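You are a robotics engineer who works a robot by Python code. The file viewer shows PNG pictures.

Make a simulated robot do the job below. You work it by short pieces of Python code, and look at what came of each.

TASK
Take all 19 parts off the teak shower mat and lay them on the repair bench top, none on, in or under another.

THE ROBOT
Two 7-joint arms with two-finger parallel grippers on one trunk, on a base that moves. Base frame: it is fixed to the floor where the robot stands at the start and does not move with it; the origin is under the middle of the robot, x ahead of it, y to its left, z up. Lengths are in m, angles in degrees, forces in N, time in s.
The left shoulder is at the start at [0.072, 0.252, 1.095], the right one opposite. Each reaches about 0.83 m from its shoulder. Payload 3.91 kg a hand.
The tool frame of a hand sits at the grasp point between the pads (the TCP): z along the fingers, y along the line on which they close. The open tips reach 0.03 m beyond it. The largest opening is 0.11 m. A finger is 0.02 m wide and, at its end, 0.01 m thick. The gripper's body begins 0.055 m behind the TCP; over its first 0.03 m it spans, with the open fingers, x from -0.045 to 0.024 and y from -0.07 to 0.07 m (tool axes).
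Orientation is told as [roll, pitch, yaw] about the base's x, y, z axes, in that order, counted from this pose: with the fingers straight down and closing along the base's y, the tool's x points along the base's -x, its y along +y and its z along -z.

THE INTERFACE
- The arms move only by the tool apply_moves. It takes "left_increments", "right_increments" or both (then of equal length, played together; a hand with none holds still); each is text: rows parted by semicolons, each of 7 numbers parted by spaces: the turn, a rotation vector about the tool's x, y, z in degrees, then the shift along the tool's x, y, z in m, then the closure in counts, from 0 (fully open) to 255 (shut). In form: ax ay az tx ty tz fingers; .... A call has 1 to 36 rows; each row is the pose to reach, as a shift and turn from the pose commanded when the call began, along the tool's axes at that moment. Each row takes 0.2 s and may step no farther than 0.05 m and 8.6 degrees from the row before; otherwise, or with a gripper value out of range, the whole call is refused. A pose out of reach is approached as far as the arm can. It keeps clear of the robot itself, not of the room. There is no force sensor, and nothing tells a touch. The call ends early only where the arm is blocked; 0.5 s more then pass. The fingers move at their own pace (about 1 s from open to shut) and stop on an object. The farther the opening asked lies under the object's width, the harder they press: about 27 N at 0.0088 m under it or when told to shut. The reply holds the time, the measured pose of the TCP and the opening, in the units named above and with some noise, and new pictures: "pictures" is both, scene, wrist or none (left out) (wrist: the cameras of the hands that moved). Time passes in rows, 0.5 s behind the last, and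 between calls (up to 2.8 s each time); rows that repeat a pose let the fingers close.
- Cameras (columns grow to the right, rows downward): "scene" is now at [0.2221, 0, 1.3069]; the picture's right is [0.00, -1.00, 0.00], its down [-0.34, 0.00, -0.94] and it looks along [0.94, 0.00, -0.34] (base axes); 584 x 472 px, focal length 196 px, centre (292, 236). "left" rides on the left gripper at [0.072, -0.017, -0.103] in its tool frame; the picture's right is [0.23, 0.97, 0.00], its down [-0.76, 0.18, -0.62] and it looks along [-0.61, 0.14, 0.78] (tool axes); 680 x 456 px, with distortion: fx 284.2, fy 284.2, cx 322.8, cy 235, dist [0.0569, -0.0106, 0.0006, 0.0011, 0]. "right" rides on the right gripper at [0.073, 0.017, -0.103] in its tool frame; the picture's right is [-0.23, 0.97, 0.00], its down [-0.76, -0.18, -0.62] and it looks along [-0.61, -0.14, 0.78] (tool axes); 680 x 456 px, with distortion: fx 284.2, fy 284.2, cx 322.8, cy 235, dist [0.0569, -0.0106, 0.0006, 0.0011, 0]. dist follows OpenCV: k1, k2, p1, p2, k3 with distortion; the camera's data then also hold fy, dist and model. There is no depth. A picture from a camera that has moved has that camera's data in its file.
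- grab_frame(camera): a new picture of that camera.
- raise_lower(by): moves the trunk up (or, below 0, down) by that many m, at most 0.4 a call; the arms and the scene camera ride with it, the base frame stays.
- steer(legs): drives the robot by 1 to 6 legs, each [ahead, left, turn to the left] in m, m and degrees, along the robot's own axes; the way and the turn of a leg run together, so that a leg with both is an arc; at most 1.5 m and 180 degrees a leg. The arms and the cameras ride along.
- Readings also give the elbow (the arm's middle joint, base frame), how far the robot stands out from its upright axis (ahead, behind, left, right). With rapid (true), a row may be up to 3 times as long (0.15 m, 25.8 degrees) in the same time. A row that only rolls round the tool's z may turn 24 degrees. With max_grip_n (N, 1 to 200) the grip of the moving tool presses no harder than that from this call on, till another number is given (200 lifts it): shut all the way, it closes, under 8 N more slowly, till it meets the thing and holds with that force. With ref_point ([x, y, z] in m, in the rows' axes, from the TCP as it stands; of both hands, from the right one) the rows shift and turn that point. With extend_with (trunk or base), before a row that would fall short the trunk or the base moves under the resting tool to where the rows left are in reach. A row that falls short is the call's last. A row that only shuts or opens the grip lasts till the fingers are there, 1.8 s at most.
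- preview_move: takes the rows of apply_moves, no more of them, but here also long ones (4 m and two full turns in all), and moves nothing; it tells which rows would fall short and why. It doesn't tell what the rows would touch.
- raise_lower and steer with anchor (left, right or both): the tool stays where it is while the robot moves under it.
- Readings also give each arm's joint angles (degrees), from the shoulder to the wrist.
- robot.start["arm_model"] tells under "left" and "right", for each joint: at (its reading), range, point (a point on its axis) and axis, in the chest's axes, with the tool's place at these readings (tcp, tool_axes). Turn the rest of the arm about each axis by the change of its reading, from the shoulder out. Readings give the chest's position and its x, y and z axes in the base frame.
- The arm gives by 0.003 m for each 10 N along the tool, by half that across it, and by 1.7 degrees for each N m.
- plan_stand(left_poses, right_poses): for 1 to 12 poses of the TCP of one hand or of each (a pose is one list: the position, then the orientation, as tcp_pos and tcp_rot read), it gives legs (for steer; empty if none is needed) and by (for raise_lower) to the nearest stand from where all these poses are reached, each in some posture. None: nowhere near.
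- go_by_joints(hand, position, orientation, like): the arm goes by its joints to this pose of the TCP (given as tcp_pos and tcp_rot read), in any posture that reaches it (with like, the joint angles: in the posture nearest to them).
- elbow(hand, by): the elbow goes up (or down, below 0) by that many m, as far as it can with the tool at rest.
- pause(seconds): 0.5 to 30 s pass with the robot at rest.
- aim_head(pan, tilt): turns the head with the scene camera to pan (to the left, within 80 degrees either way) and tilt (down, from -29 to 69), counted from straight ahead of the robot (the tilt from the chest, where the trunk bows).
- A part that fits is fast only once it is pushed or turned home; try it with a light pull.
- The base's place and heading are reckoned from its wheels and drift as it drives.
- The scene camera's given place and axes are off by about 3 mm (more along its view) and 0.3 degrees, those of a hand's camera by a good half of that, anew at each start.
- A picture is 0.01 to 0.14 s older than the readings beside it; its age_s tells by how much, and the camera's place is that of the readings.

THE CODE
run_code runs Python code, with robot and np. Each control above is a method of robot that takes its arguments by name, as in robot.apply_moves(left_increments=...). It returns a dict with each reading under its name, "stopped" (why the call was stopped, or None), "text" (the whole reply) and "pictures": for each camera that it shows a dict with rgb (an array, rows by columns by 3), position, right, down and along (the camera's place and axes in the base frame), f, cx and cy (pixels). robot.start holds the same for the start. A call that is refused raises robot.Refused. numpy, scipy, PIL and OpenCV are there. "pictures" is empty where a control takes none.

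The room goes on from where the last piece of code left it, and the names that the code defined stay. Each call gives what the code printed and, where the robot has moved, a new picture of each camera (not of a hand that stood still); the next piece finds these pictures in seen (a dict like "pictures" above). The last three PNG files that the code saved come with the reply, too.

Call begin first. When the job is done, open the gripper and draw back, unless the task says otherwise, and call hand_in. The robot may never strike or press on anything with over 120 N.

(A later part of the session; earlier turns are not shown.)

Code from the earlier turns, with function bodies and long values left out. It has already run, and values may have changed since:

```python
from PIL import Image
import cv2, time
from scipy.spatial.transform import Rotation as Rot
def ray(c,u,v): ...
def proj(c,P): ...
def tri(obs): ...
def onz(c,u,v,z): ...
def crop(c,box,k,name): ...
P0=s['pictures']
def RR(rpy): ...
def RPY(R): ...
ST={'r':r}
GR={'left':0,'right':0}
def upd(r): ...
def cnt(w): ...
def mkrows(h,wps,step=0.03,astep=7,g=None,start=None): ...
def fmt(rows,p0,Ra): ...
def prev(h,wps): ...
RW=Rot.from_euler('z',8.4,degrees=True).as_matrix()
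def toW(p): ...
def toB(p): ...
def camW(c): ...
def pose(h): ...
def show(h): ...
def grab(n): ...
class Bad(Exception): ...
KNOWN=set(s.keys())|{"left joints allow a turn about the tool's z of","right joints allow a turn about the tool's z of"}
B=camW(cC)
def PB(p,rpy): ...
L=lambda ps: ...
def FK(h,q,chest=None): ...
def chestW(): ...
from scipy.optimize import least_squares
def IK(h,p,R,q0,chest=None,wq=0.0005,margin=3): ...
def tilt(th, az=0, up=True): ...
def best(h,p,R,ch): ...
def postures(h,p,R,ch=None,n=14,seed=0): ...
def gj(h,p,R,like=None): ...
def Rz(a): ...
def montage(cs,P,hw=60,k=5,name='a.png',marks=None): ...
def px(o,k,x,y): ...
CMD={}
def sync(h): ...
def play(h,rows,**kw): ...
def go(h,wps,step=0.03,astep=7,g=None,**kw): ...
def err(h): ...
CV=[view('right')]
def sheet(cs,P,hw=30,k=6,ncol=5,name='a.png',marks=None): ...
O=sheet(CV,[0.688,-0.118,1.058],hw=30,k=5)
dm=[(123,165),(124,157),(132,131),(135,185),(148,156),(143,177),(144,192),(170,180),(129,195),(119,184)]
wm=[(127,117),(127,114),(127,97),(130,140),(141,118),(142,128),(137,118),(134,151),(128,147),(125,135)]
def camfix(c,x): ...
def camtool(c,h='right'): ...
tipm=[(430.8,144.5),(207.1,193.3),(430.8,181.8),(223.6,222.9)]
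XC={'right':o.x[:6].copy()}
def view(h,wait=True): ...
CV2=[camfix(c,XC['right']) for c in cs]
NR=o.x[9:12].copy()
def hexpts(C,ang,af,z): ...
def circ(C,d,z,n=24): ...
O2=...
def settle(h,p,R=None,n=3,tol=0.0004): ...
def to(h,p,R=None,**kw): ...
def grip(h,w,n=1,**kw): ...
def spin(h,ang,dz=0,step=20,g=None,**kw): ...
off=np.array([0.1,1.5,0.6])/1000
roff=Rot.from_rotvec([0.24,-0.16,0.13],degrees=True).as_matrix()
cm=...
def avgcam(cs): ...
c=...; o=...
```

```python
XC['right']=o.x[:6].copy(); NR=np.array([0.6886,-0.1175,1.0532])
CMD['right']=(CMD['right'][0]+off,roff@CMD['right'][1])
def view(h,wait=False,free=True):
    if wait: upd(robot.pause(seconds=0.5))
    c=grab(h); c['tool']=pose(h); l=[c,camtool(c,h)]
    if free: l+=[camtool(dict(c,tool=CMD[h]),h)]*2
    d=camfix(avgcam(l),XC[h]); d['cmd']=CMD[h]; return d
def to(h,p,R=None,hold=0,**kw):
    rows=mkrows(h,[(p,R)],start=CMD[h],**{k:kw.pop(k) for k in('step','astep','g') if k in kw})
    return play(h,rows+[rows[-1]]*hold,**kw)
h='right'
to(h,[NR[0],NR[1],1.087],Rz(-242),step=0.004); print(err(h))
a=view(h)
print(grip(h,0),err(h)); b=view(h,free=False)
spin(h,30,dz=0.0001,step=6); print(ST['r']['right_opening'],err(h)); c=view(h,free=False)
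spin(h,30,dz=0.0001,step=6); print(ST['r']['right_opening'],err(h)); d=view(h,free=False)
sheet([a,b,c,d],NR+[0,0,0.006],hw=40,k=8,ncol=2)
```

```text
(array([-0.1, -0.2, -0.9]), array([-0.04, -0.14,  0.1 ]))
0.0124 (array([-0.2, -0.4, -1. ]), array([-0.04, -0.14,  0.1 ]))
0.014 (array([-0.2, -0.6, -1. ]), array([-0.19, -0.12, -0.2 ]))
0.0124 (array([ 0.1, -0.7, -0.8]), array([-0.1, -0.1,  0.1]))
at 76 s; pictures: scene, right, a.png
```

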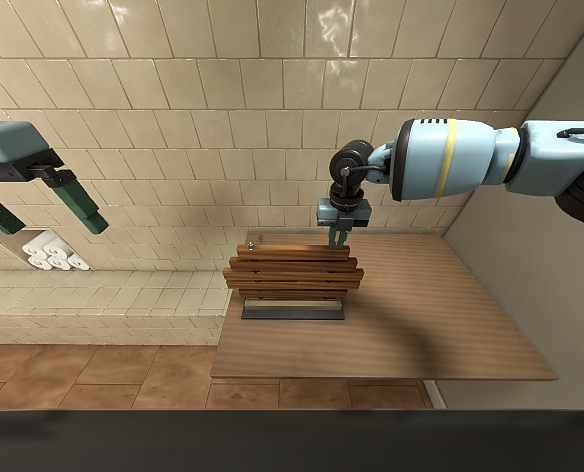

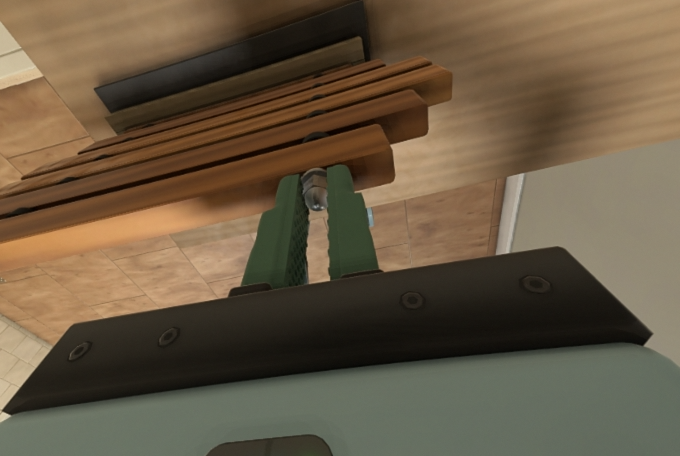

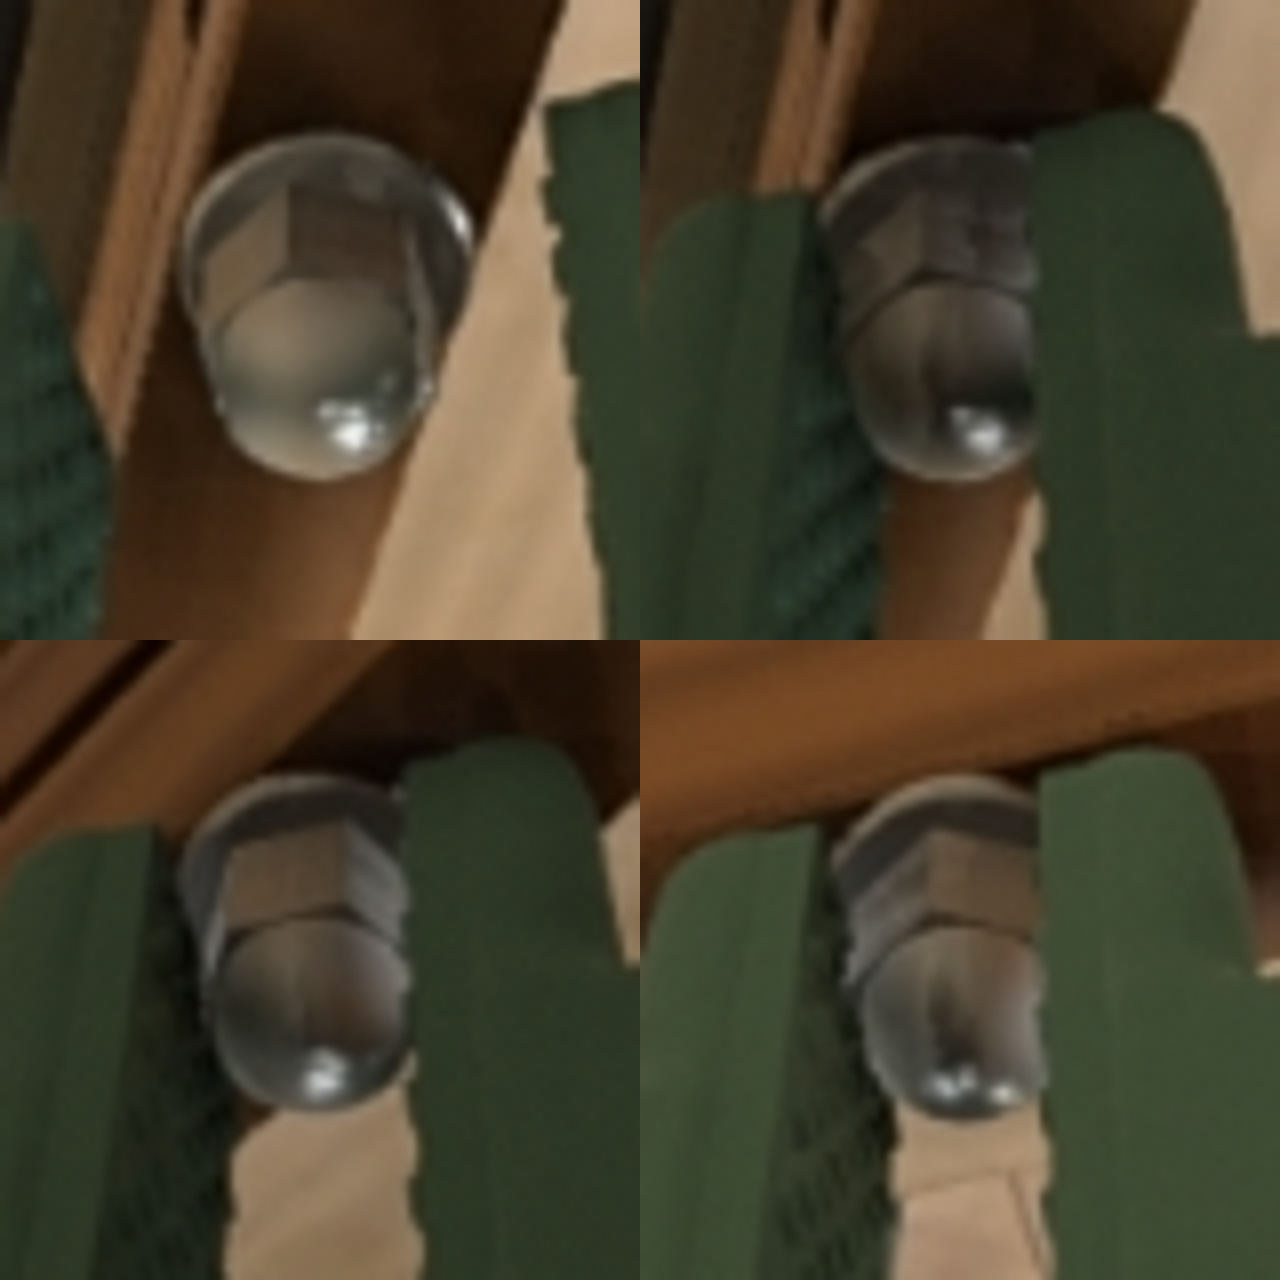

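```python
grip(h,0.035); to(h,[NR[0],NR[1],1.15]); spin(h,180)
to(h,[0.72,-0.02,1.17],RR([0,0,0]),g=0); a=view(h); show(h)
to(h,[0.72,0.06,1.15],RR([0,0,0])); b=view(h); show(h)
O3=sheet([a,b],[0.97,0.12,0.755],hw=50,k=7,ncol=2); print(O3)
r=upd(robot.aim_head(pan=35,tilt=42)); cE=camW(r['pictures']['scene']); print(r['head pan, tilt'])
```

```text
right [ 0.7191 -0.019   1.1697] [-0.1  0.  -0.3] open 0.1092 J [120.3, 6.9, -92.0, 65.7, -75.8, 96.4, -120.2] el [ 0.54 -0.26  1.32] t 81.2 
right [0.7202 0.0599 1.1492] [-0.1 -0.1 -0.4] open 0.1092 J [118.1, -7.3, -92.4, 50.7, -77.1, 95.4, -121.1] el [ 0.54 -0.19  1.31] t 82.2 
[(367, 137), (329, 150)]
[35.1, 42.0]
at 84 s; pictures: scene, right, a.png
```

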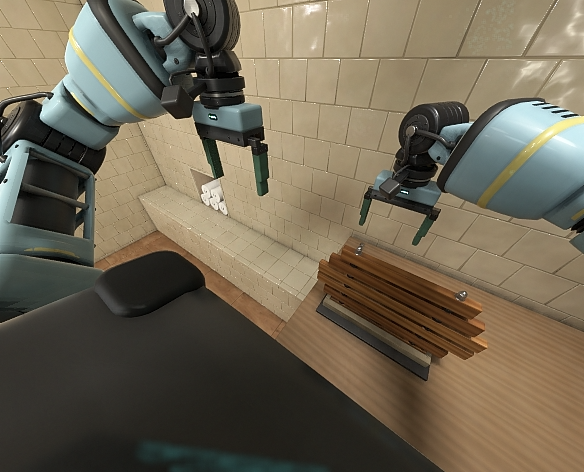

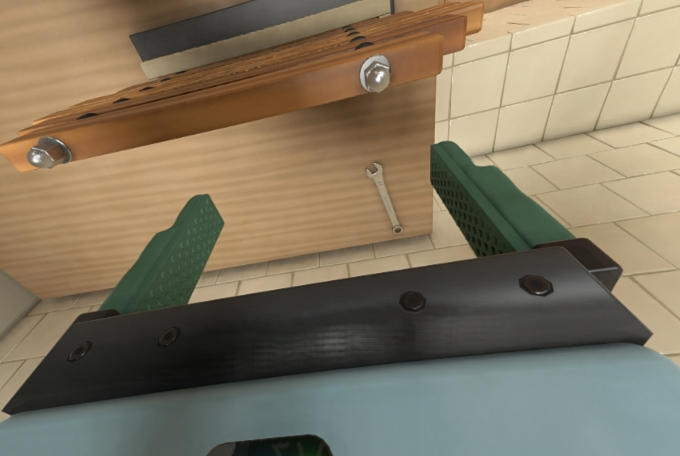

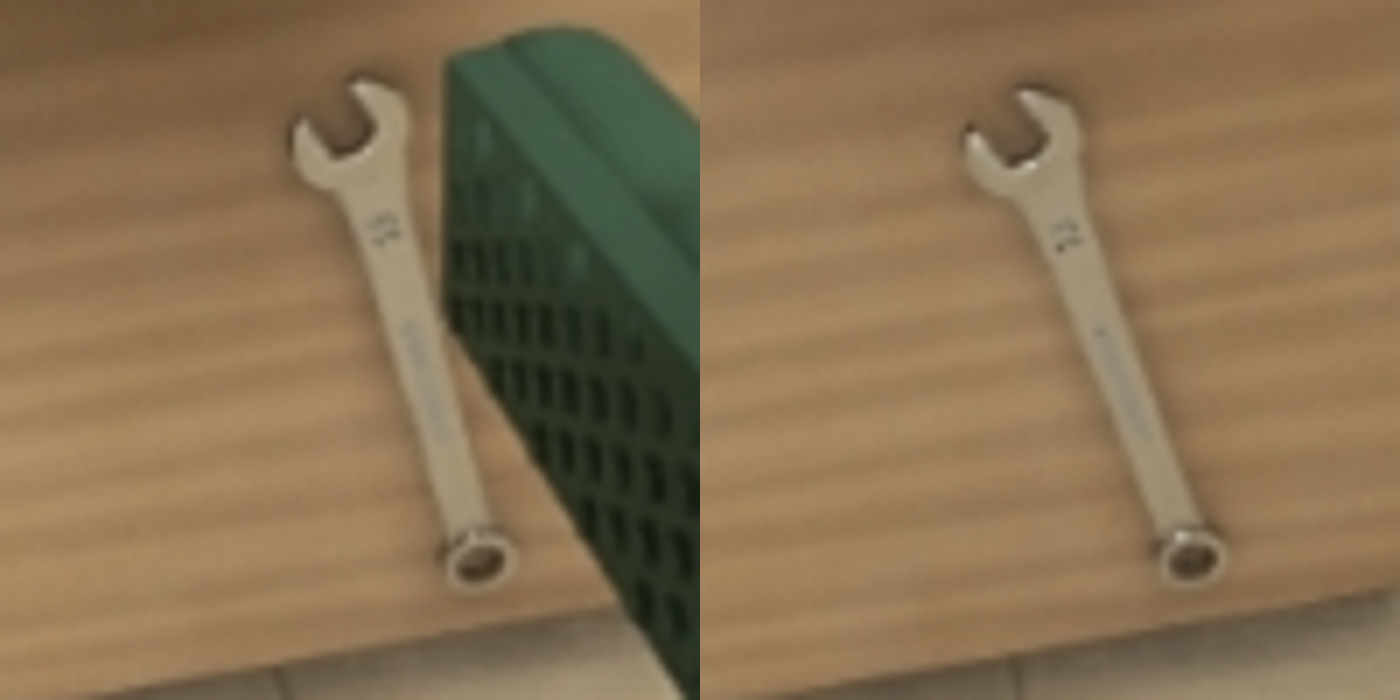

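```python
print('ring',tri([(a,)+px(O3[0],7,481,561),(b,)+px(O3[1],7,492,562)]))
print('open',tri([(a,)+px(O3[0],7,343,157),(b,)+px(O3[1],7,319,166)]))
for z in (0.755,0.76): print(z,onz(b,*px(O3[1],7,492,562),z),onz(b,*px(O3[1],7,315,140),z))
print('tableBL',onz(b,433,234,0.756),onz(b,436,78,0.756))
print('seat floor line',[onz(B,u,v,0) for u,v in((5,349),(200,349))])
cS=P0['left']; 
O4=sheet([a,b,CV2[9]],[0.688,0.11,1.058],hw=35,k=7,ncol=3); print(O4)
c0=camW(P0['scene']); print('seat top',tri([(c0,0,0),(B,0,0)])[0]*0,[onz(B,u,v,z) for z in (0.4,0.45,0.5) for u,v in((100,268),(100,308))])
```

```text
ring (array([1.0402, 0.1505, 0.7719]), [0.0007, 0.0007])
open (array([0.9057, 0.1167, 0.7615]), [0.0003, 0.0003])
0.755 [1.0549 0.1532 0.755 ] [0.9017 0.1171 0.755 ]
0.76 [1.0508 0.1525 0.76  ] [0.8992 0.1167 0.76  ]
tableBL [1.0827 0.224  0.756 ] [0.7757 0.2251 0.756 ]
seat floor line [array([0.8106, 1.7973, 0.    ]), array([0.8132, 0.5731, 0.    ])]
[(492, -14), (355, 32), (539, 117)]
seat top [0. 0. 0.] [array([1.1204, 1.2246, 0.4   ]), array([0.8284, 0.9888, 0.4   ]), array([1.0693, 1.1551, 0.45  ]), array([0.7938, 0.9327, 0.45  ]), array([1.0182, 1.0856, 0.5   ]), array([0.7591, 0.8765, 0.5   ])]
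at 84 s; pictures: a.png
```

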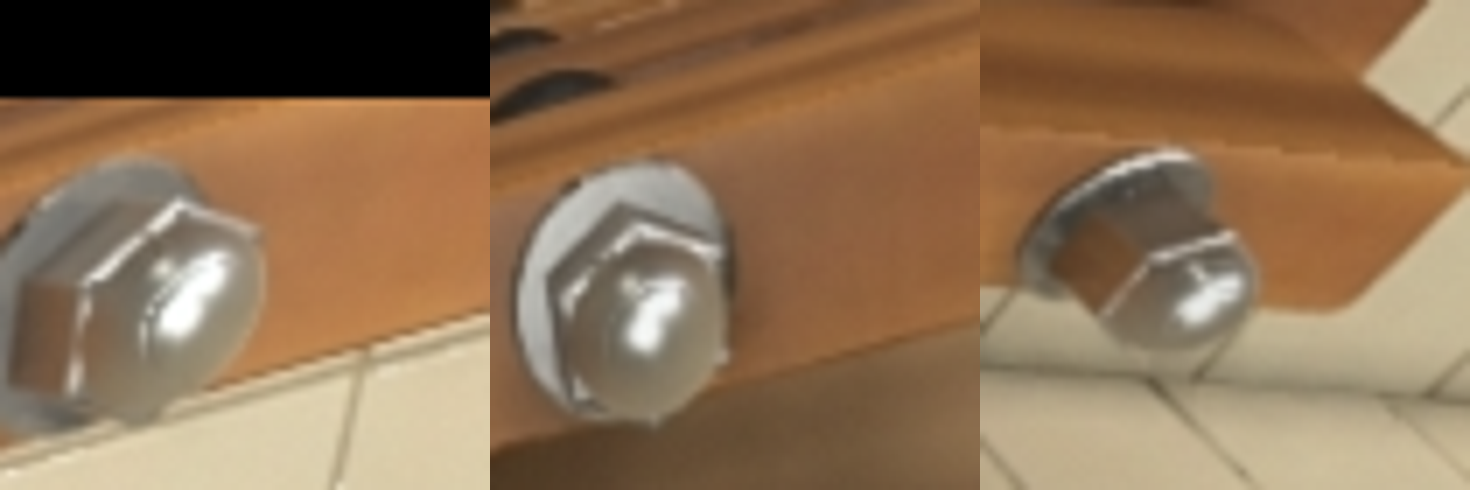

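```python
to(h,[0.56,-0.15,1.19],RR([0,0,0])); show(h)
def walk(legs):
    r=upd(robot.steer(legs=legs))
    extra=[l for l in r['text'].split('\n') if l.split(':')[0] not in KNOWN]
    x=r['robot x, y, heading']; print('robot',toW([x[0],x[1],0]),x[2]-8.4,extra,r['stopped'],r['stands out'])
    upd(robot.pause(seconds=1.0)); sync('left');sync('right')
upd(robot.aim_head(pan=0,tilt=42))
walk([[0,0.6,0]])
walk([[0.25,0,0]])
show('right');show('left')
```

```text
right [ 0.5601 -0.1474  1.1894] [ 0.1 -0.2  0.2] open 0.1092 J [126.4, 39.0, -87.3, 116.5, -67.6, 96.8, -100.8] el [ 0.48 -0.44  1.33] t 85.8 
robot [0.1842 0.6105 0.    ] 0.6999999999999993 [] None [0.416, 0.28, 0.61, 0.502]
robot [0.4377 0.6092 0.    ] 1.0 [] None [0.416, 0.28, 0.61, 0.501]
right [0.8117 0.4729 1.1906] [-0.2  0.   0.8] open 0.1092 J [126.4, 39.0, -87.3, 116.3, -67.6, 97.0, -100.8] el [0.73 0.18 1.33] t 97.5 
left [0.782  0.9487 1.2711] [0.  0.  0.9] open 0.1101 J [135.9, 64.8, -83.9, 113.3, -62.4, 114.9, -124.6] el [0.6  1.16 1.32] t 97.5
at 97 s; pictures: scene, right, left
```

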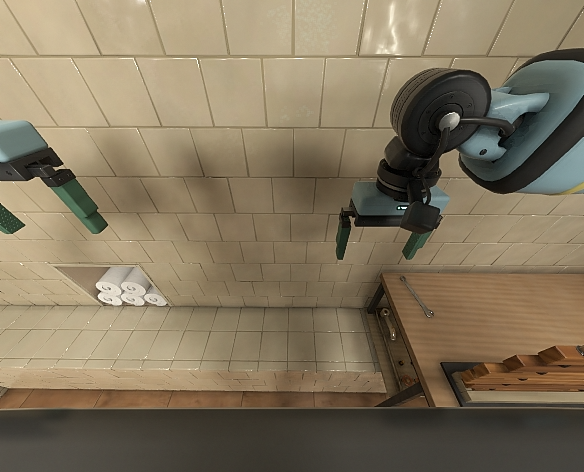

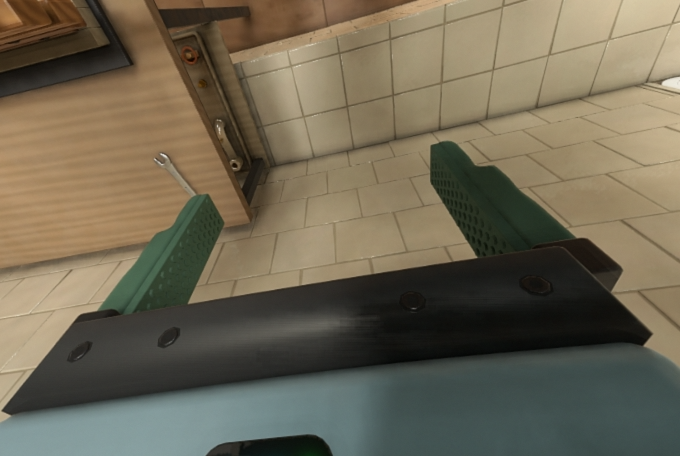

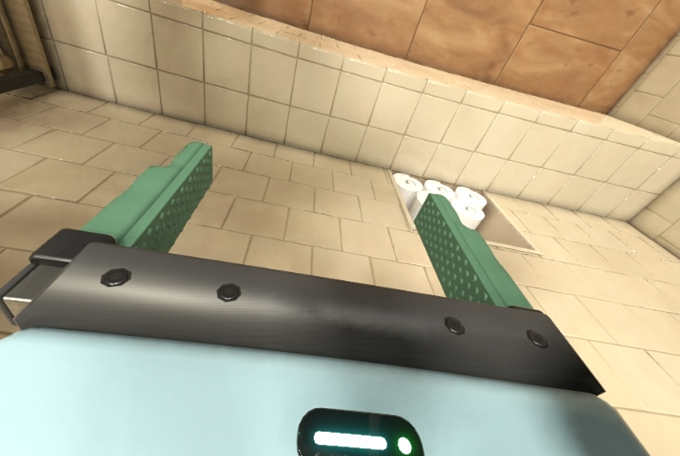

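```python
c=view(h); print('open',onz(c,163,161,0.76),'BL',onz(c,252,224,0.756),'seat',onz(c,400,22,0.43))
cp,cR=chestW(); print(cp)
for dx,dy in ((0.08,0),(0.12,0),(0.12,-0.03)):
  for z in (1.0,0.787):
    ps=postures(h,[0.995,0.14,z],RR([0,0,14]),(cp+[dx,dy,0],cR),n=8)
    print(dx,dy,z)
    for m,q,el in ps[:3]: print('   ',round(m),q.round(0),el.round(2))
```

```text
open [0.9079 0.1372 0.76  ] BL [1.0887 0.2471 0.756 ] seat [0.8166 0.6598 0.43  ]
[0.4473 0.6128 1.2329]
0.08 0 1.0
    27 [ 94.  70. -82.  89.  86. -88.   6.] [0.7  0.06 1.2 ]
    24 [ 84.  69. -69.  89.  83. -91.   6.] [0.7  0.06 1.19]
    21 [ 79.  68. -62.  89.  80. -94.   6.] [0.7  0.07 1.18]
0.08 0 0.787
    49 [ 68.  58. -77.  71.  77. -66.   1.] [0.72 0.1  1.11]
    46 [  82.   58. -101.   71.   88.  -57.    2.] [0.74 0.1  1.14]
    45 [ 61.  56. -66.  71.  72. -70.  -1.] [0.71 0.1  1.09]
0.12 0 1.0
    26 [ 86.  76. -73.  99.  85. -89.   9.] [0.7  0.05 1.2 ]
    26 [ 85.  76. -72.  99.  85. -89.   9.] [0.7  0.05 1.2 ]
    25 [ 80.  75. -67.  99.  84. -90.   9.] [0.7  0.05 1.19]
0.12 0 0.787
    52 [ 65.  64. -79.  81.  76. -63.   6.] [0.73 0.08 1.12]
    51 [ 63.  64. -76.  81.  75. -64.   5.] [0.73 0.08 1.12]
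    51 [ 63.  64. -76.  81.  75. -64.   5.] [0.73 0.08 1.12]
0.12 -0.03 1.0
    25 [ 84.  74. -71. 102.  84. -90.  14.] [0.71 0.02 1.19]
    24 [ 81.  74. -68. 102.  83. -91.  14.] [0.71 0.02 1.19]
    23 [ 78.  73. -64. 102.  83. -92.  14.] [0.71 0.02 1.18]
0.12 -0.03 0.787
    52 [ 68.  63. -83.  85.  75. -63.  11.] [0.74 0.05 1.12]
    51 [ 66.  63. -80.  85.  74. -64.  11.] [0.74 0.05 1.12]
    51 [ 77.  63. -96.  85.  79. -58.  13.] [0.75 0.05 1.14]
at 97 s; pictures: none, as the robot has not moved
```

```python
to(h,[0.76,0.42,1.17],RR([0,0,5])); show(h)
walk([[0,0.17,0],[0.135,0,0]])
upd(robot.aim_head(pan=-40,tilt=45))
print(prev(h,[([0.95,0.25,1.05],RR([0,0,14])),([0.98,0.16,0.9],RR([0,0,14])),([0.995,0.16,0.787],RR([0,0,14]))]))
to(h,[0.93,0.3,1.06],RR([0,0,14])); show(h)
```

```text
right [0.7602 0.4187 1.169 ] [ 0.2 -0.1  5.1] open 0.1092 J [124.9, 51.6, -85.3, 130.7, -67.1, 96.8, -103.1] el [0.69 0.13 1.31] t 98.5 
robot [0.5258 0.7871 0.    ] 0.9000000000000004 ["stopped in leg 2: the robot was blocked (the scanner: something stands in the base's way); the commanded pose is now the measured one"] stopped in leg 2: the robot was blocked (the scanner: something stands in the base's way); the commanded pose is now the measured one [0.4, 0.28, 0.61, 0.559]
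right hand would fall short: row 4, 5, 6, 7, 8 (row 4: joint 7 at its end (1 is at the shoulder); short by 0.043 m and 1.0 degrees; another posture of the arm reaches the last pose; with extend_with the robot looks for a place from which the rows are in reach)
right [0.9291 0.2996 1.0596] [ 0.3  0.2 13.8] open 0.1092 J [107.7, 82.8, -89.5, 104.4, -88.6, 93.2, -171.2] el [0.63 0.21 1.23] t 110.0
at 110 s; pictures: scene, right, left
```

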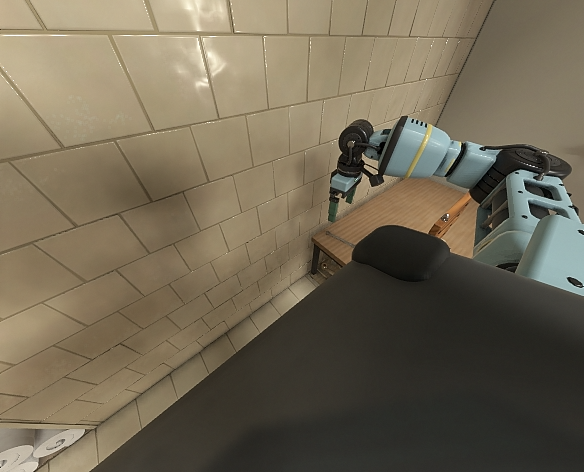

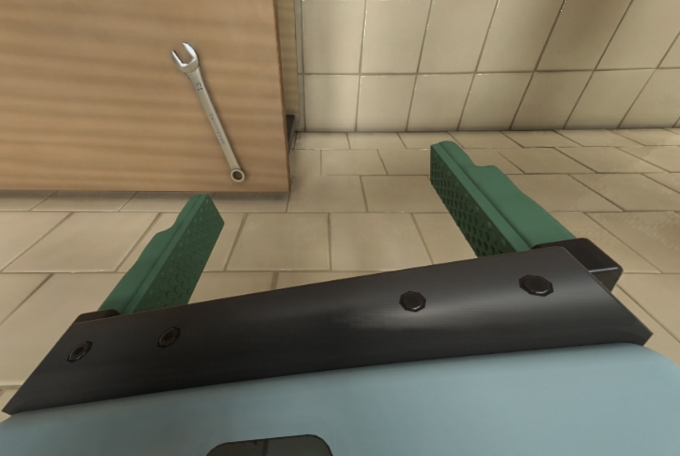

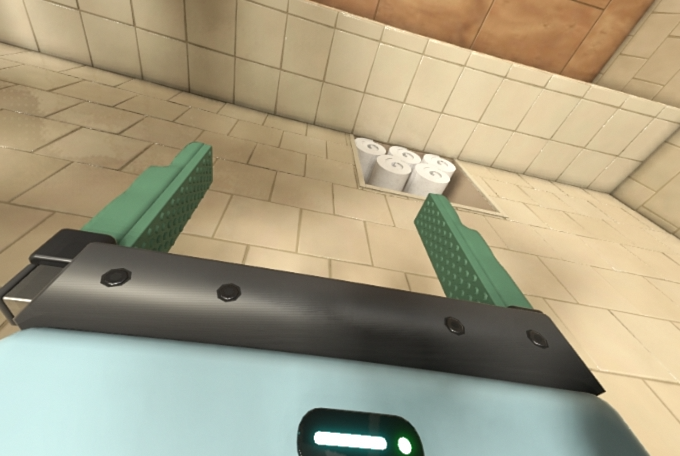

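```python
c=view(h); SP0=c; print('open',onz(c,187,62,0.762),'ring',onz(c,237.5,175,0.765),'BL',onz(c,290,191,0.756))
to(h,[0.72,0.3,1.2],RR([0,0,0])); show(h)
q0=np.array(ST['r']['right_joint angles']); q1=q0.copy(); q1[4]+=180; q1[5]*=-1; q1[6]+=180
for t in np.linspace(0,1,7):
    p,R,pts=FK(h,q0+(q1-q0)*t); print(p.round(2),pts[5].round(2))
```

```text
open [0.9145 0.1438 0.762 ] ring [1.0558 0.1775 0.765 ] BL [1.0868 0.2531 0.756 ]
right [0.7192 0.3016 1.2002] [-0.1  0.1 -0.2] open 0.1092 J [103.8, 112.2, -55.0, 129.9, -66.3, 115.5, -156.0] el [0.46 0.21 1.25] t 112.3 
[0.72 0.3  1.2 ] [0.72 0.3  1.39]
[0.78 0.43 1.26] [0.72 0.3  1.39]
[0.82 0.46 1.4 ] [0.72 0.3  1.39]
[0.88 0.37 1.47] [0.72 0.3  1.39]
[0.91 0.27 1.4 ] [0.72 0.3  1.39]
[0.86 0.26 1.26] [0.72 0.3  1.39]
[0.72 0.3  1.2 ] [0.72 0.3  1.39]
at 112 s; pictures: scene, right
```

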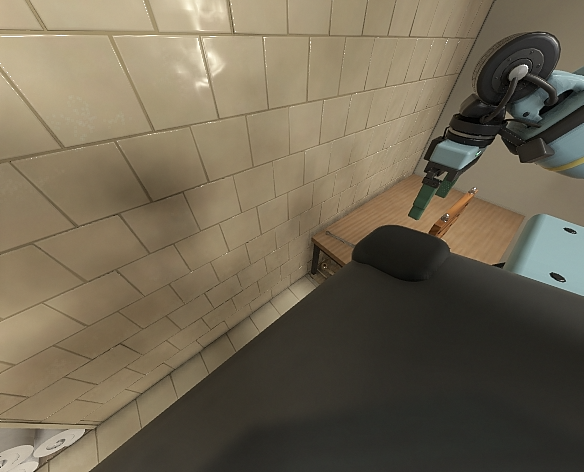

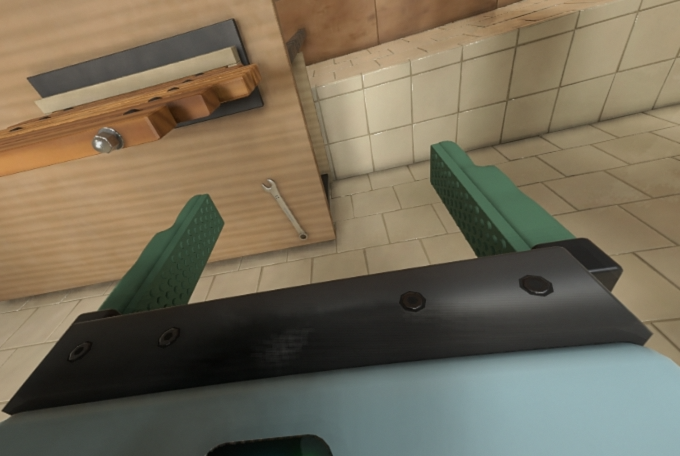

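```python
def gj(h,p,R,like=None):
    kw={} if like is None else {'like':[float(x) for x in like]}
    r=upd(robot.go_by_joints(hand=h,position=[float(x) for x in toB(p)],orientation=[float(x) for x in RPY(RW@R)],**kw))
    extra=[l for l in r['text'].split('\n') if l.split(':')[0] not in KNOWN]
    if extra: print('  !',extra); sync(h)
    else: CMD[h]=(np.array(p,float),R.copy())
    show(h); return r
qq,e,a=IK(h,np.array([0.73,0.28,1.16]),RR([0,0,0]),q1+[10,0,-15,0,0,10,0]); print(qq,e,a)
gj(h,[0.73,0.28,1.16],RR([0,0,0]),qq); print(err(h))
print(prev(h,[([0.93,0.3,1.06],RR([0,0,14])),([0.98,0.16,0.9],RR([0,0,14])),([1.005,0.165,0.787],RR([0,0,14]))]))
```

```text
[ 111.1541  113.8022  -69.4363  129.0288  105.3083 -111.97     18.5303] 1.7467047785589693e-07 0.00019353472339461063
right [0.7298 0.2812 1.1607] [0.1 0.  0.1] open 0.1092 J [104.7, 114.8, -65.6, 129.0, 106.2, -109.0, 17.6] el [0.45 0.22 1.24] t 119.3 
(array([-0.2,  1.2,  0.7]), array([0.1, 0. , 0.1]))
every row is in reach
at 119 s; pictures: scene, right
```

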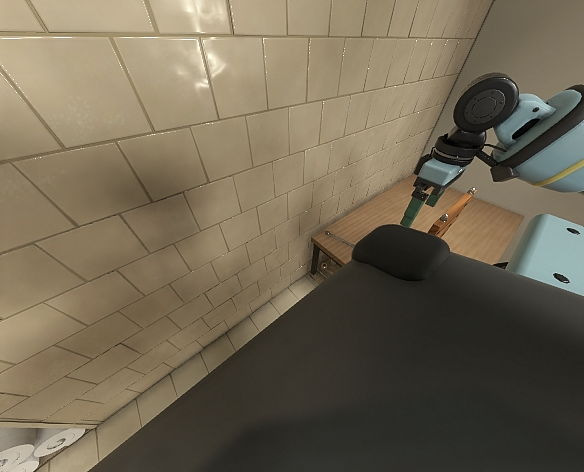

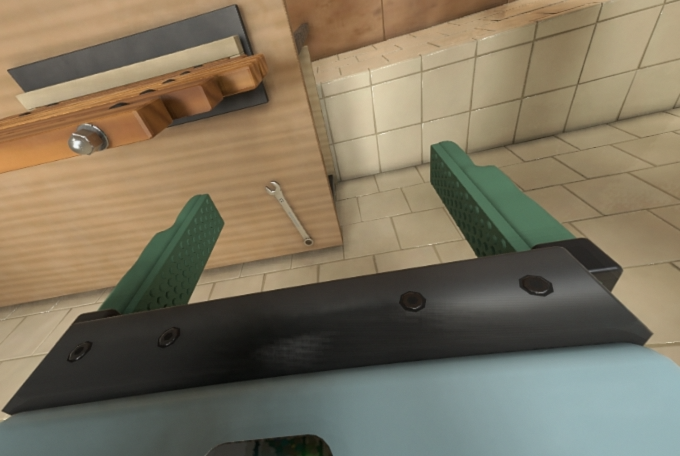

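```python
to(h,[0.92,0.29,1.1],RR([0,0,14])); show(h); print(err(h))
to(h,[0.96,0.22,1.0],RR([0,0,14])); show(h); print(err(h)); S1=view(h)
to(h,[0.96,0.19,0.93],RR([0,0,14])); show(h); print(err(h),chestW()[0]); S2=view(h)
```

```text
right [0.9214 0.2908 1.0983] [-0.3  0.3 14.1] open 0.1092 J [90.2, 83.1, -63.8, 104.1, 91.1, -102.2, 7.5] el [0.63 0.21 1.23] t 121.2 
(array([ 1.4,  0.8, -1.7]), array([-0.36,  0.22,  0.1 ]))
right [0.9594 0.2207 0.9991] [-0.3  0.3 14.1] open 0.1092 J [80.8, 78.7, -68.0, 85.4, 85.4, -88.3, -7.3] el [0.65 0.21 1.2 ] t 122.7 
(array([-0.6,  0.7, -0.9]), array([-0.36,  0.22,  0.1 ]))
right [0.9607 0.1894 0.928 ] [-0.2  0.3 14.1] open 0.1092 J [77.0, 76.3, -74.2, 76.3, 86.3, -77.8, -13.7] el [0.66 0.22 1.19] t 123.6 
(array([ 0.7, -0.6, -2. ]), array([-0.27,  0.24,  0.1 ])) [0.5357 0.786  1.2344]
at 124 s; pictures: scene, right
```

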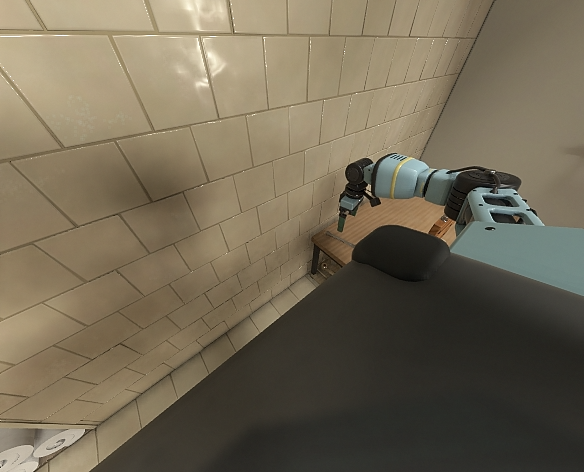

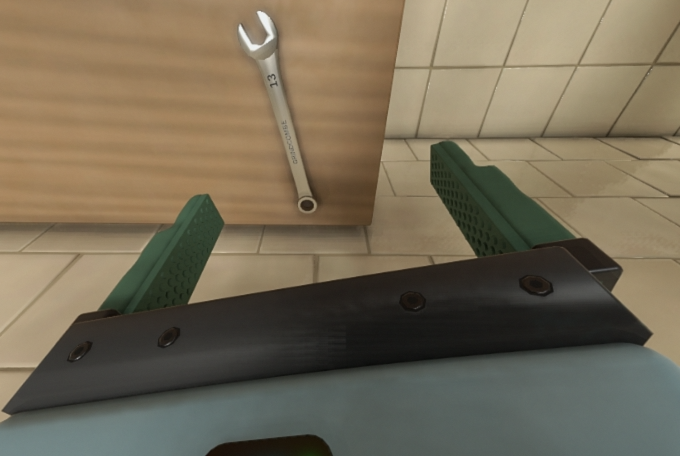

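```python
to(h,[0.96,0.165,0.86],RR([0,0,14])); show(h); print(err(h),chestW()[0]); S3=view(h)
def projN(c,P):
    p=P-c['position']; x,y,z=p@c['right'],p@c['down'],p@c['along']; x=x/z;y=y/z
    if 'dist' in c:
        k1,k2,p1,p2,k3=c['dist']; r2=x*x+y*y; f=1+k1*r2+k2*r2*r2
        x,y=x*f+2*p1*x*y+p2*(r2+2*x*x), y*f+p1*(r2+2*y*y)+2*p2*x*y
    return c['cx']+c['f']*x,c['cy']+c['f']*y
def ortho(c,C,ex,ey,w,hh,ppm=6000,grid=0.01):
    # picture right = ex, picture up = ey, centre C
    W,H=int(w*ppm),int(hh*ppm); uu,vv=np.meshgrid((np.arange(W)-W/2)/ppm,-(np.arange(H)-H/2)/ppm)
    P=np.array(C)+uu[...,None]*np.array(ex)+vv[...,None]*np.array(ey)
    u,v=projN(c,P); im=cv2.remap(c['rgb'],u.astype('f'),v.astype('f'),cv2.INTER_CUBIC)
    if grid:
        for i in range(-40,41):
            for j in range(-40,41):
                x,y=int(round(W/2+i*grid*ppm)),int(round(H/2+j*grid*ppm))
                if 0<=x<W and 0<=y<H: cv2.circle(im,(x,y),3 if i==0 and j==0 else 1,(255,0,0) if i and j else (0,255,255),-1)
    return im
def sv(im,n='a.png'): Image.fromarray(im).save(n)
dirv=lambda a:np.array([np.cos(np.radians(a)),np.sin(np.radians(a)),0])
sv(np.vstack([ortho(c,[0.985,0.16,0.762],dirv(13.5),dirv(103.5),0.2,0.045) for c in (SP0,S1,S2,S3)]))
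```

```text
right [0.9589 0.1656 0.8593] [-0.3  0.2 14.1] open 0.1092 J [70.4, 71.1, -75.1, 64.5, 87.7, -69.4, -20.8] el [0.68 0.23 1.16] t 124.7 
(array([-1.1,  0.6, -0.7]), array([-0.34,  0.12,  0.1 ])) [0.5355 0.7861 1.2345]
at 125 s; pictures: scene, right, a.png
```

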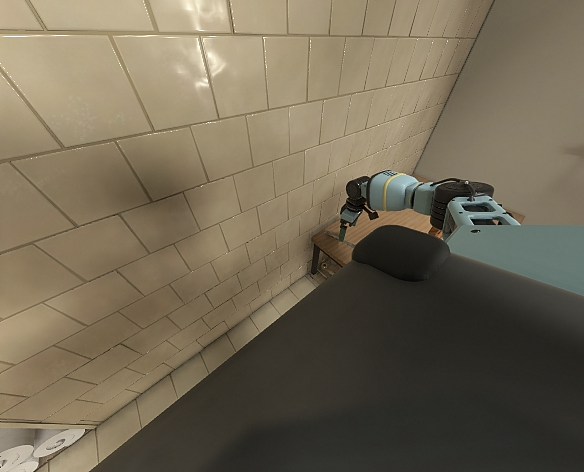

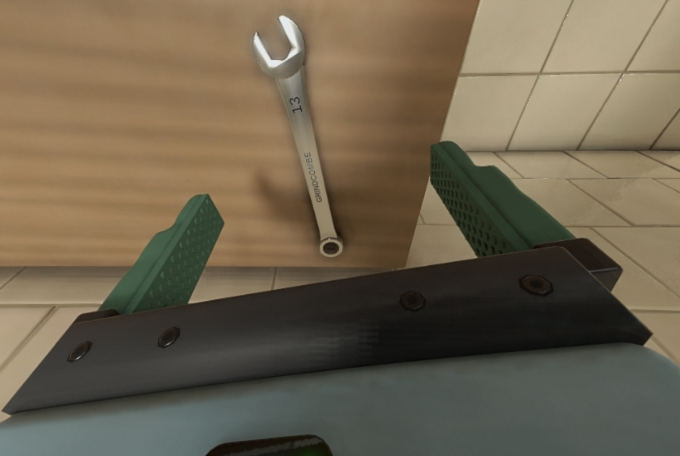

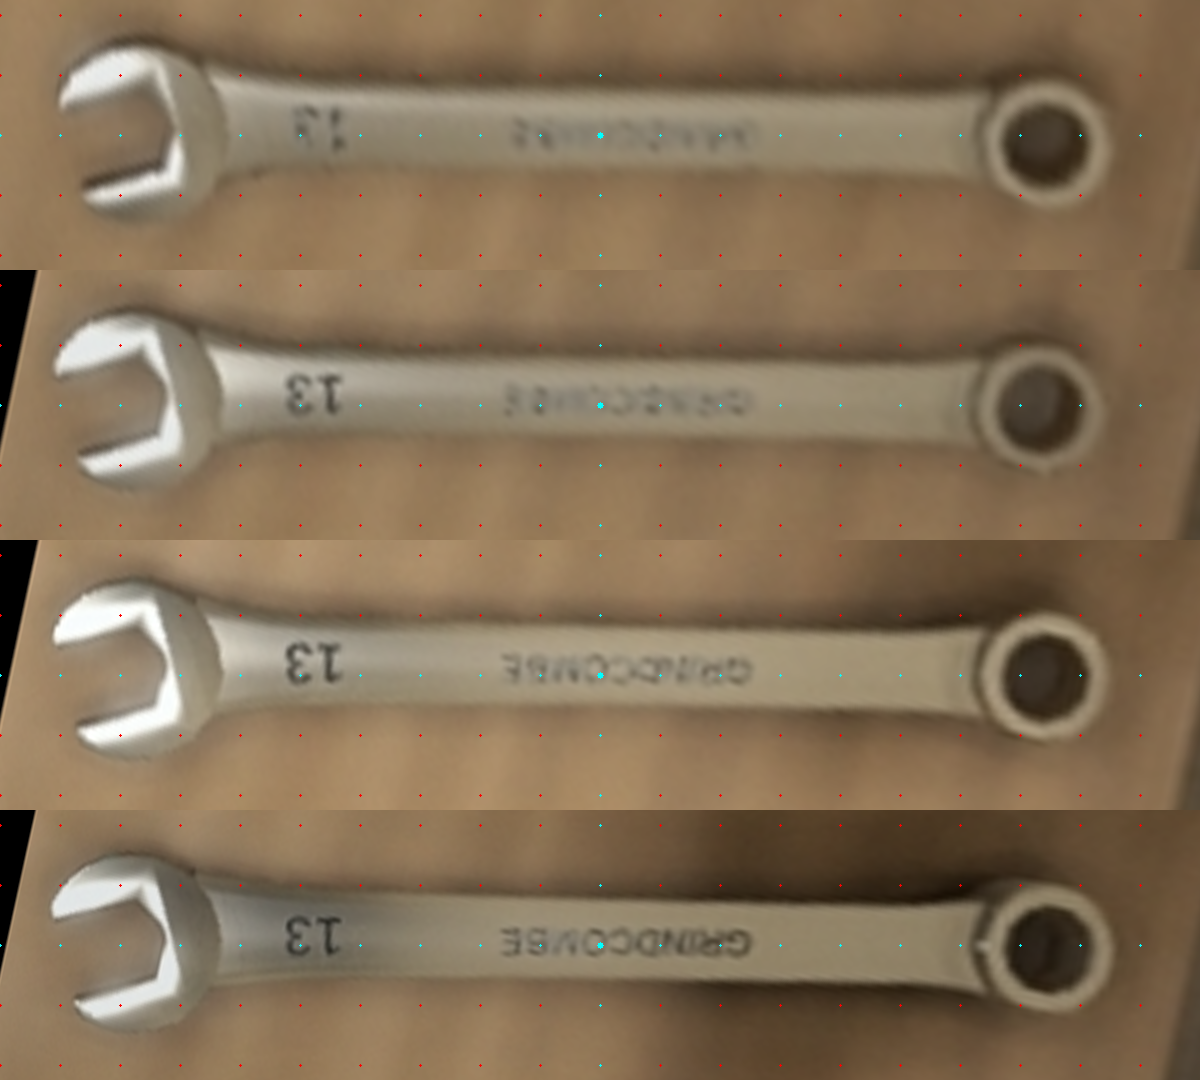

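```python
G=np.array([0.985,0.16,0])+0.02*dirv(13.5)+0.0002*dirv(103.5); GY=12.9
to(h,[G[0],G[1],0.83],RR([0,0,GY]),g=cnt(0.035)); show(h); print(err(h))
to(h,[G[0],G[1],0.797],step=0.01); show(h); print(err(h)); S4=view(h)
sv(np.vstack([ortho(c,[0.985,0.16,0.762],dirv(13.5),dirv(103.5),0.2,0.06) for c in (S3,S4)]))
for z in (0.791,0.789,0.787,0.785):
    to(h,[G[0],G[1],z],step=0.003); print(z,err(h),pose(h)[0])
    if err(h)[0][2]>1.5: break
```

```text
right [1.004  0.1662 0.8292] [ 0.1 -0.1 13. ] open 0.0348 J [72.2, 58.0, -73.8, 43.8, 87.0, -69.8, -28.3] el [0.74 0.27 1.13] t 125.8 
(array([-0.4,  1.4, -0.8]), array([ 0.12, -0.08,  0.1 ]))
right [1.0046 0.166  0.7973] [ 0.1 -0.1 13.1] open 0.0348 J [69.8, 53.0, -72.8, 35.2, 87.6, -66.9, -32.7] el [0.75 0.29 1.11] t 127.0 
(array([0.2, 1.2, 0.3]), array([ 0.12, -0.07,  0.2 ]))
0.791 (array([ 1.9, -0.3, -0.3]), array([ 0.12, -0.08,  0.1 ])) [1.0063 0.1646 0.7907]
0.789 (array([ 0. , -0.9,  2. ]), array([ 0.02, -0.1 ,  0.2 ])) [1.0044 0.1639 0.791 ]
at 128 s; pictures: scene, right, a.png
```

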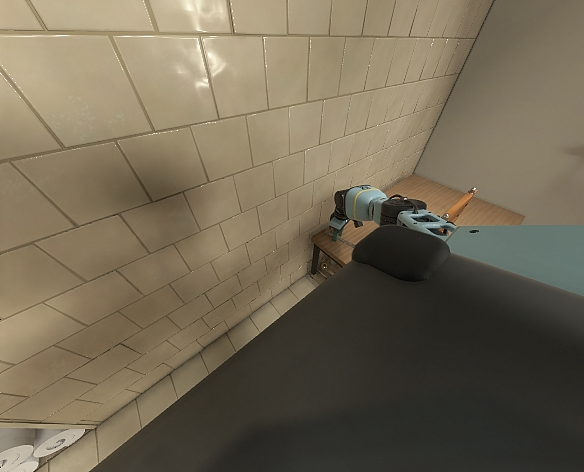

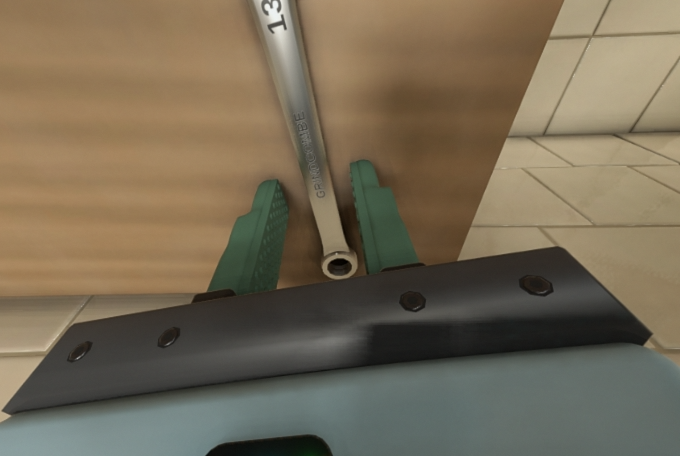

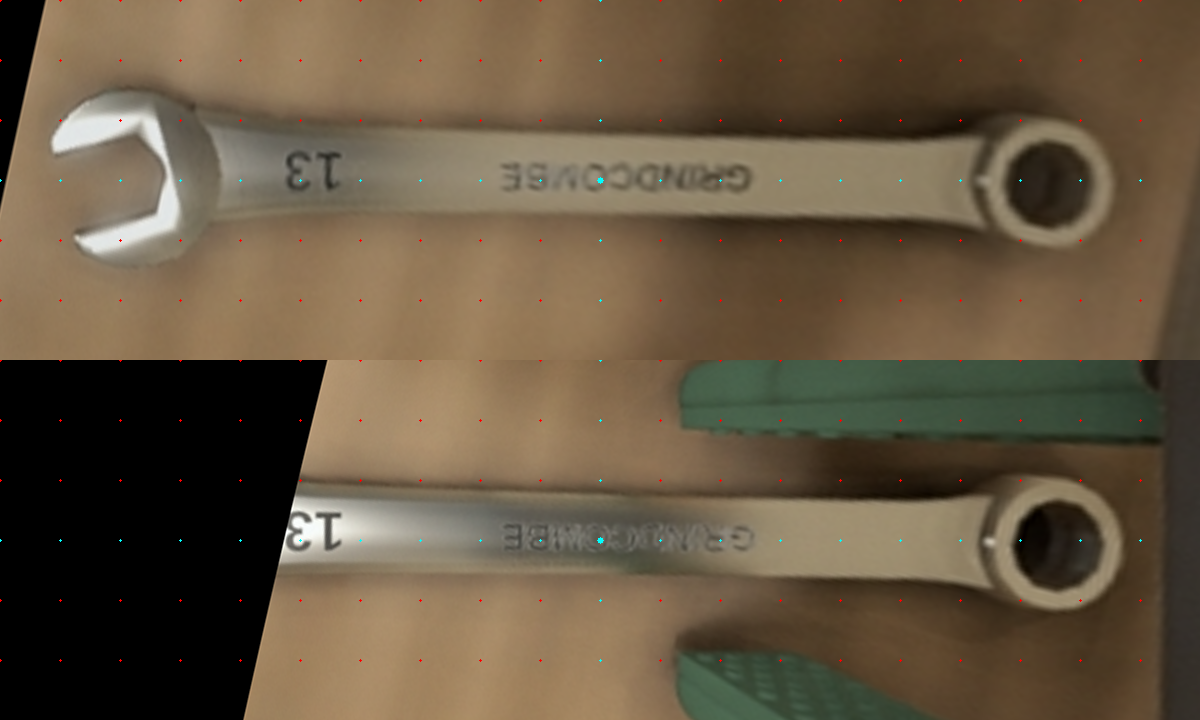

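```python
def shift(a,b,box):
    x0,y0,x1,y1=box
    A=cv2.cvtColor(a['rgb'],cv2.COLOR_RGB2GRAY).astype('f')[y0:y1,x0:x1];Bb=cv2.cvtColor(b['rgb'],cv2.COLOR_RGB2GRAY).astype('f')[y0:y1,x0:x1]
    w=cv2.createHanningWindow(A.shape[::-1],cv2.CV_32F)
    M=np.eye(2,3,dtype='f'); M[:,2]=cv2.phaseCorrelate(A,Bb,w)[0]
    try: _,M=cv2.findTransformECC(A,Bb,M,cv2.MOTION_TRANSLATION,(3,50,1e-4),None,3)
    except Exception as e: pass
    return M[:,2].round(2)
a=view(h,free=False)
for z in (0.787,0.785):
    to(h,[G[0],G[1],z],step=0.003); b=view(h,free=False); print(z,err(h),pose(h)[0],shift(a,b,(275,100,335,160)),shift(a,b,(315,243,365,282))); a=b
```

```text
0.787 (array([-0.1, -0.9,  4. ]), array([ 0.04, -0.19,  0.1 ])) [1.0043 0.1639 0.791 ] [-0.03  0.05] [-0.12 -0.08]
0.785 (array([-0.1, -0.9,  6. ]), array([ 0.04, -0.19,  0.1 ])) [1.0043 0.1639 0.791 ] [0.02 0.  ] [ 0.08 -0.01]
at 129 s; pictures: scene
```

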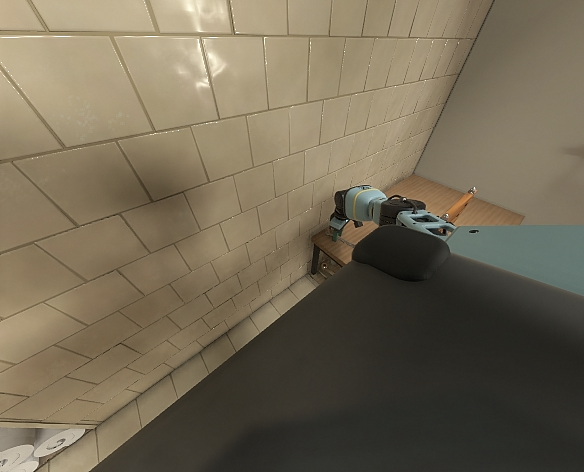

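```python
ZT=0.760
to(h,[G[0],G[1],0.7906],step=0.004); a=view(h); print(shift(b,a,(275,100,335,160)),err(h))
print(grip(h,0.018),grip(h,0),err(h)); SG=view(h,free=False)
to(h,[G[0],G[1],0.82],step=0.008); show(h); SL=view(h); print(shift(SG,SL,(255,5,300,60)),shift(SG,SL,(290,110,330,160)))
sv(np.hstack([np.array(Image.fromarray(c['rgb']).crop((220,0,420,290)).resize((600,870),Image.BICUBIC)) for c in (SG,SL)]))
```

```text
[-0.45  0.18] (array([-0.1,  0.4,  0.7]), array([ 0.12, -0.08,  0.1 ]))
0.0178 0.012 (array([0.1, 0.3, 0.6]), array([ 0.02, -0.1 ,  0.1 ]))
right [1.0052 0.1648 0.8194] [ 0.  -0.1 13. ] open 0.012 J [73.2, 57.5, -77.5, 42.4, 89.6, -67.8, -29.0] el [0.74 0.27 1.13] t 132.8 
[-0.03  0.03] [-0.11  0.03]
at 133 s; pictures: scene, right, a.png
```

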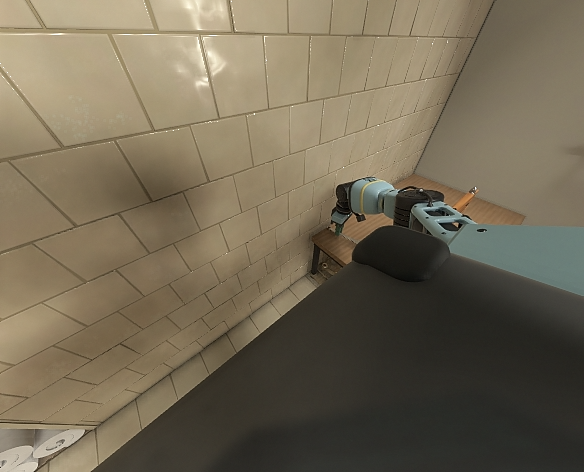

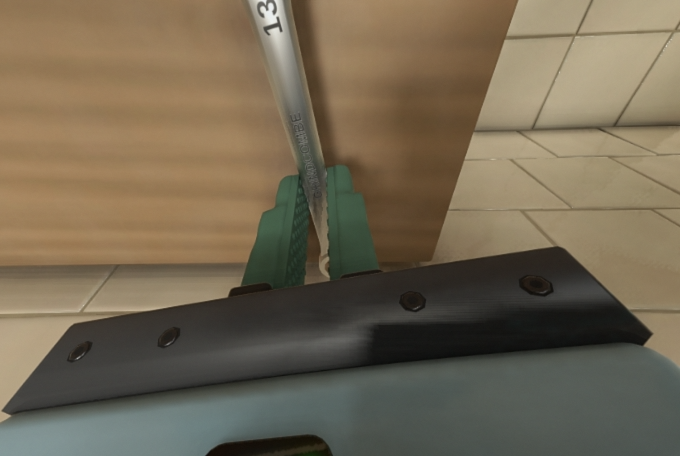

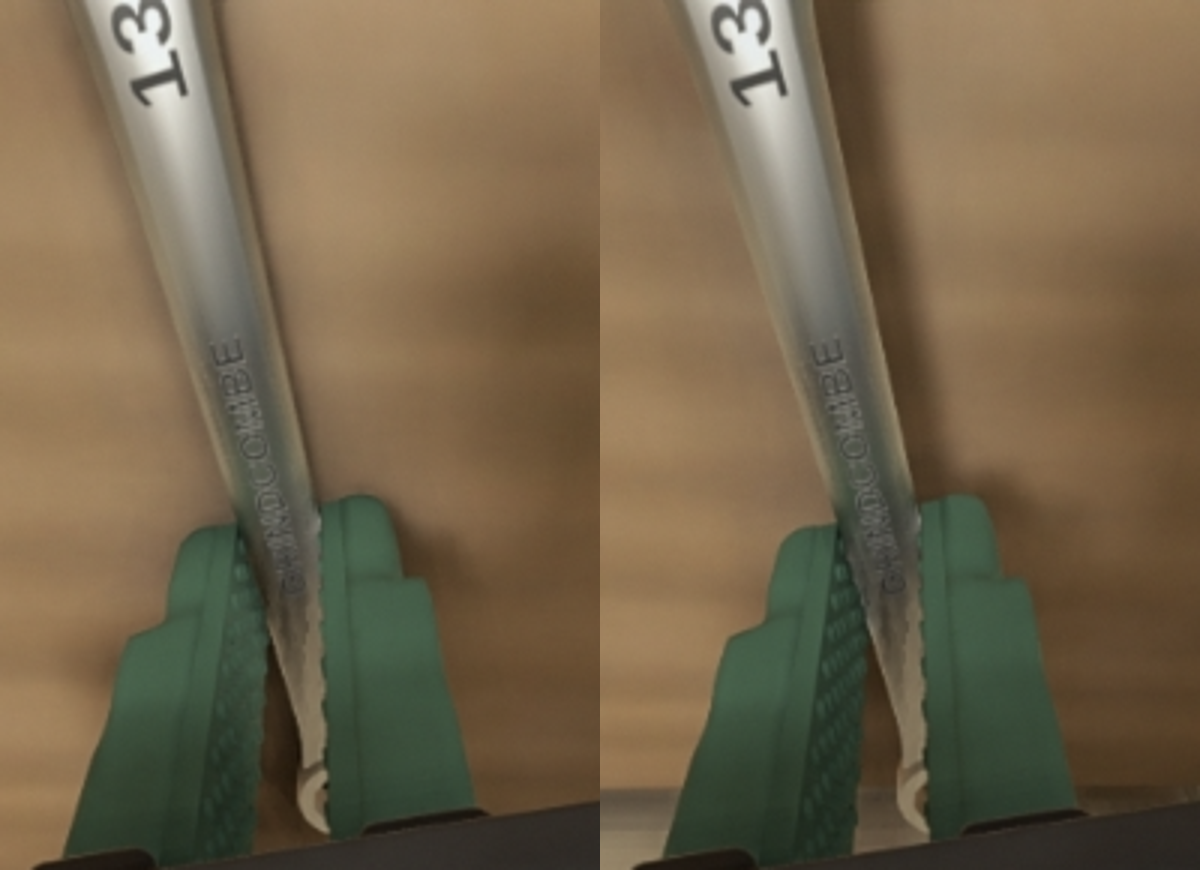

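```python
print('BL at pick',onz(S2,372,225,ZT),onz(SP0,290,191,ZT))
go(h,[([0.97,0.17,0.87],None),([0.96,0.19,0.93],None),([0.96,0.24,1.02],None),([0.92,0.30,1.14],None)]); show(h)
to(h,[0.86,0.5,1.2],RR([0,0,0])); show(h)
upd(robot.aim_head(pan=0,tilt=42))
walk([[-0.335,0,-0.9]])
c=view(h); print(shift(SG,c,(255,5,300,60)))
```

```text
BL at pick [1.0845 0.2519 0.76  ] [1.0845 0.2536 0.76  ]
right [0.9201 0.2999 1.1393] [ 0.  -0.1 13. ] open 0.012 J [97.6, 81.4, -63.9, 104.0, 93.6, -108.5, 10.7] el [0.64 0.21 1.23] t 136.3 
right [0.8606 0.5007 1.1999] [0.1 0.3 0.2] open 0.012 J [114.0, 64.4, -69.7, 126.1, 112.0, -110.6, 67.1] el [0.73 0.25 1.27] t 138.3 
robot [0.1899 0.7798 0.    ] 0.1999999999999993 [] None [0.399, 0.28, 0.61, 0.611]
[-115.93   68.11]
at 143 s; pictures: scene, right, left
```

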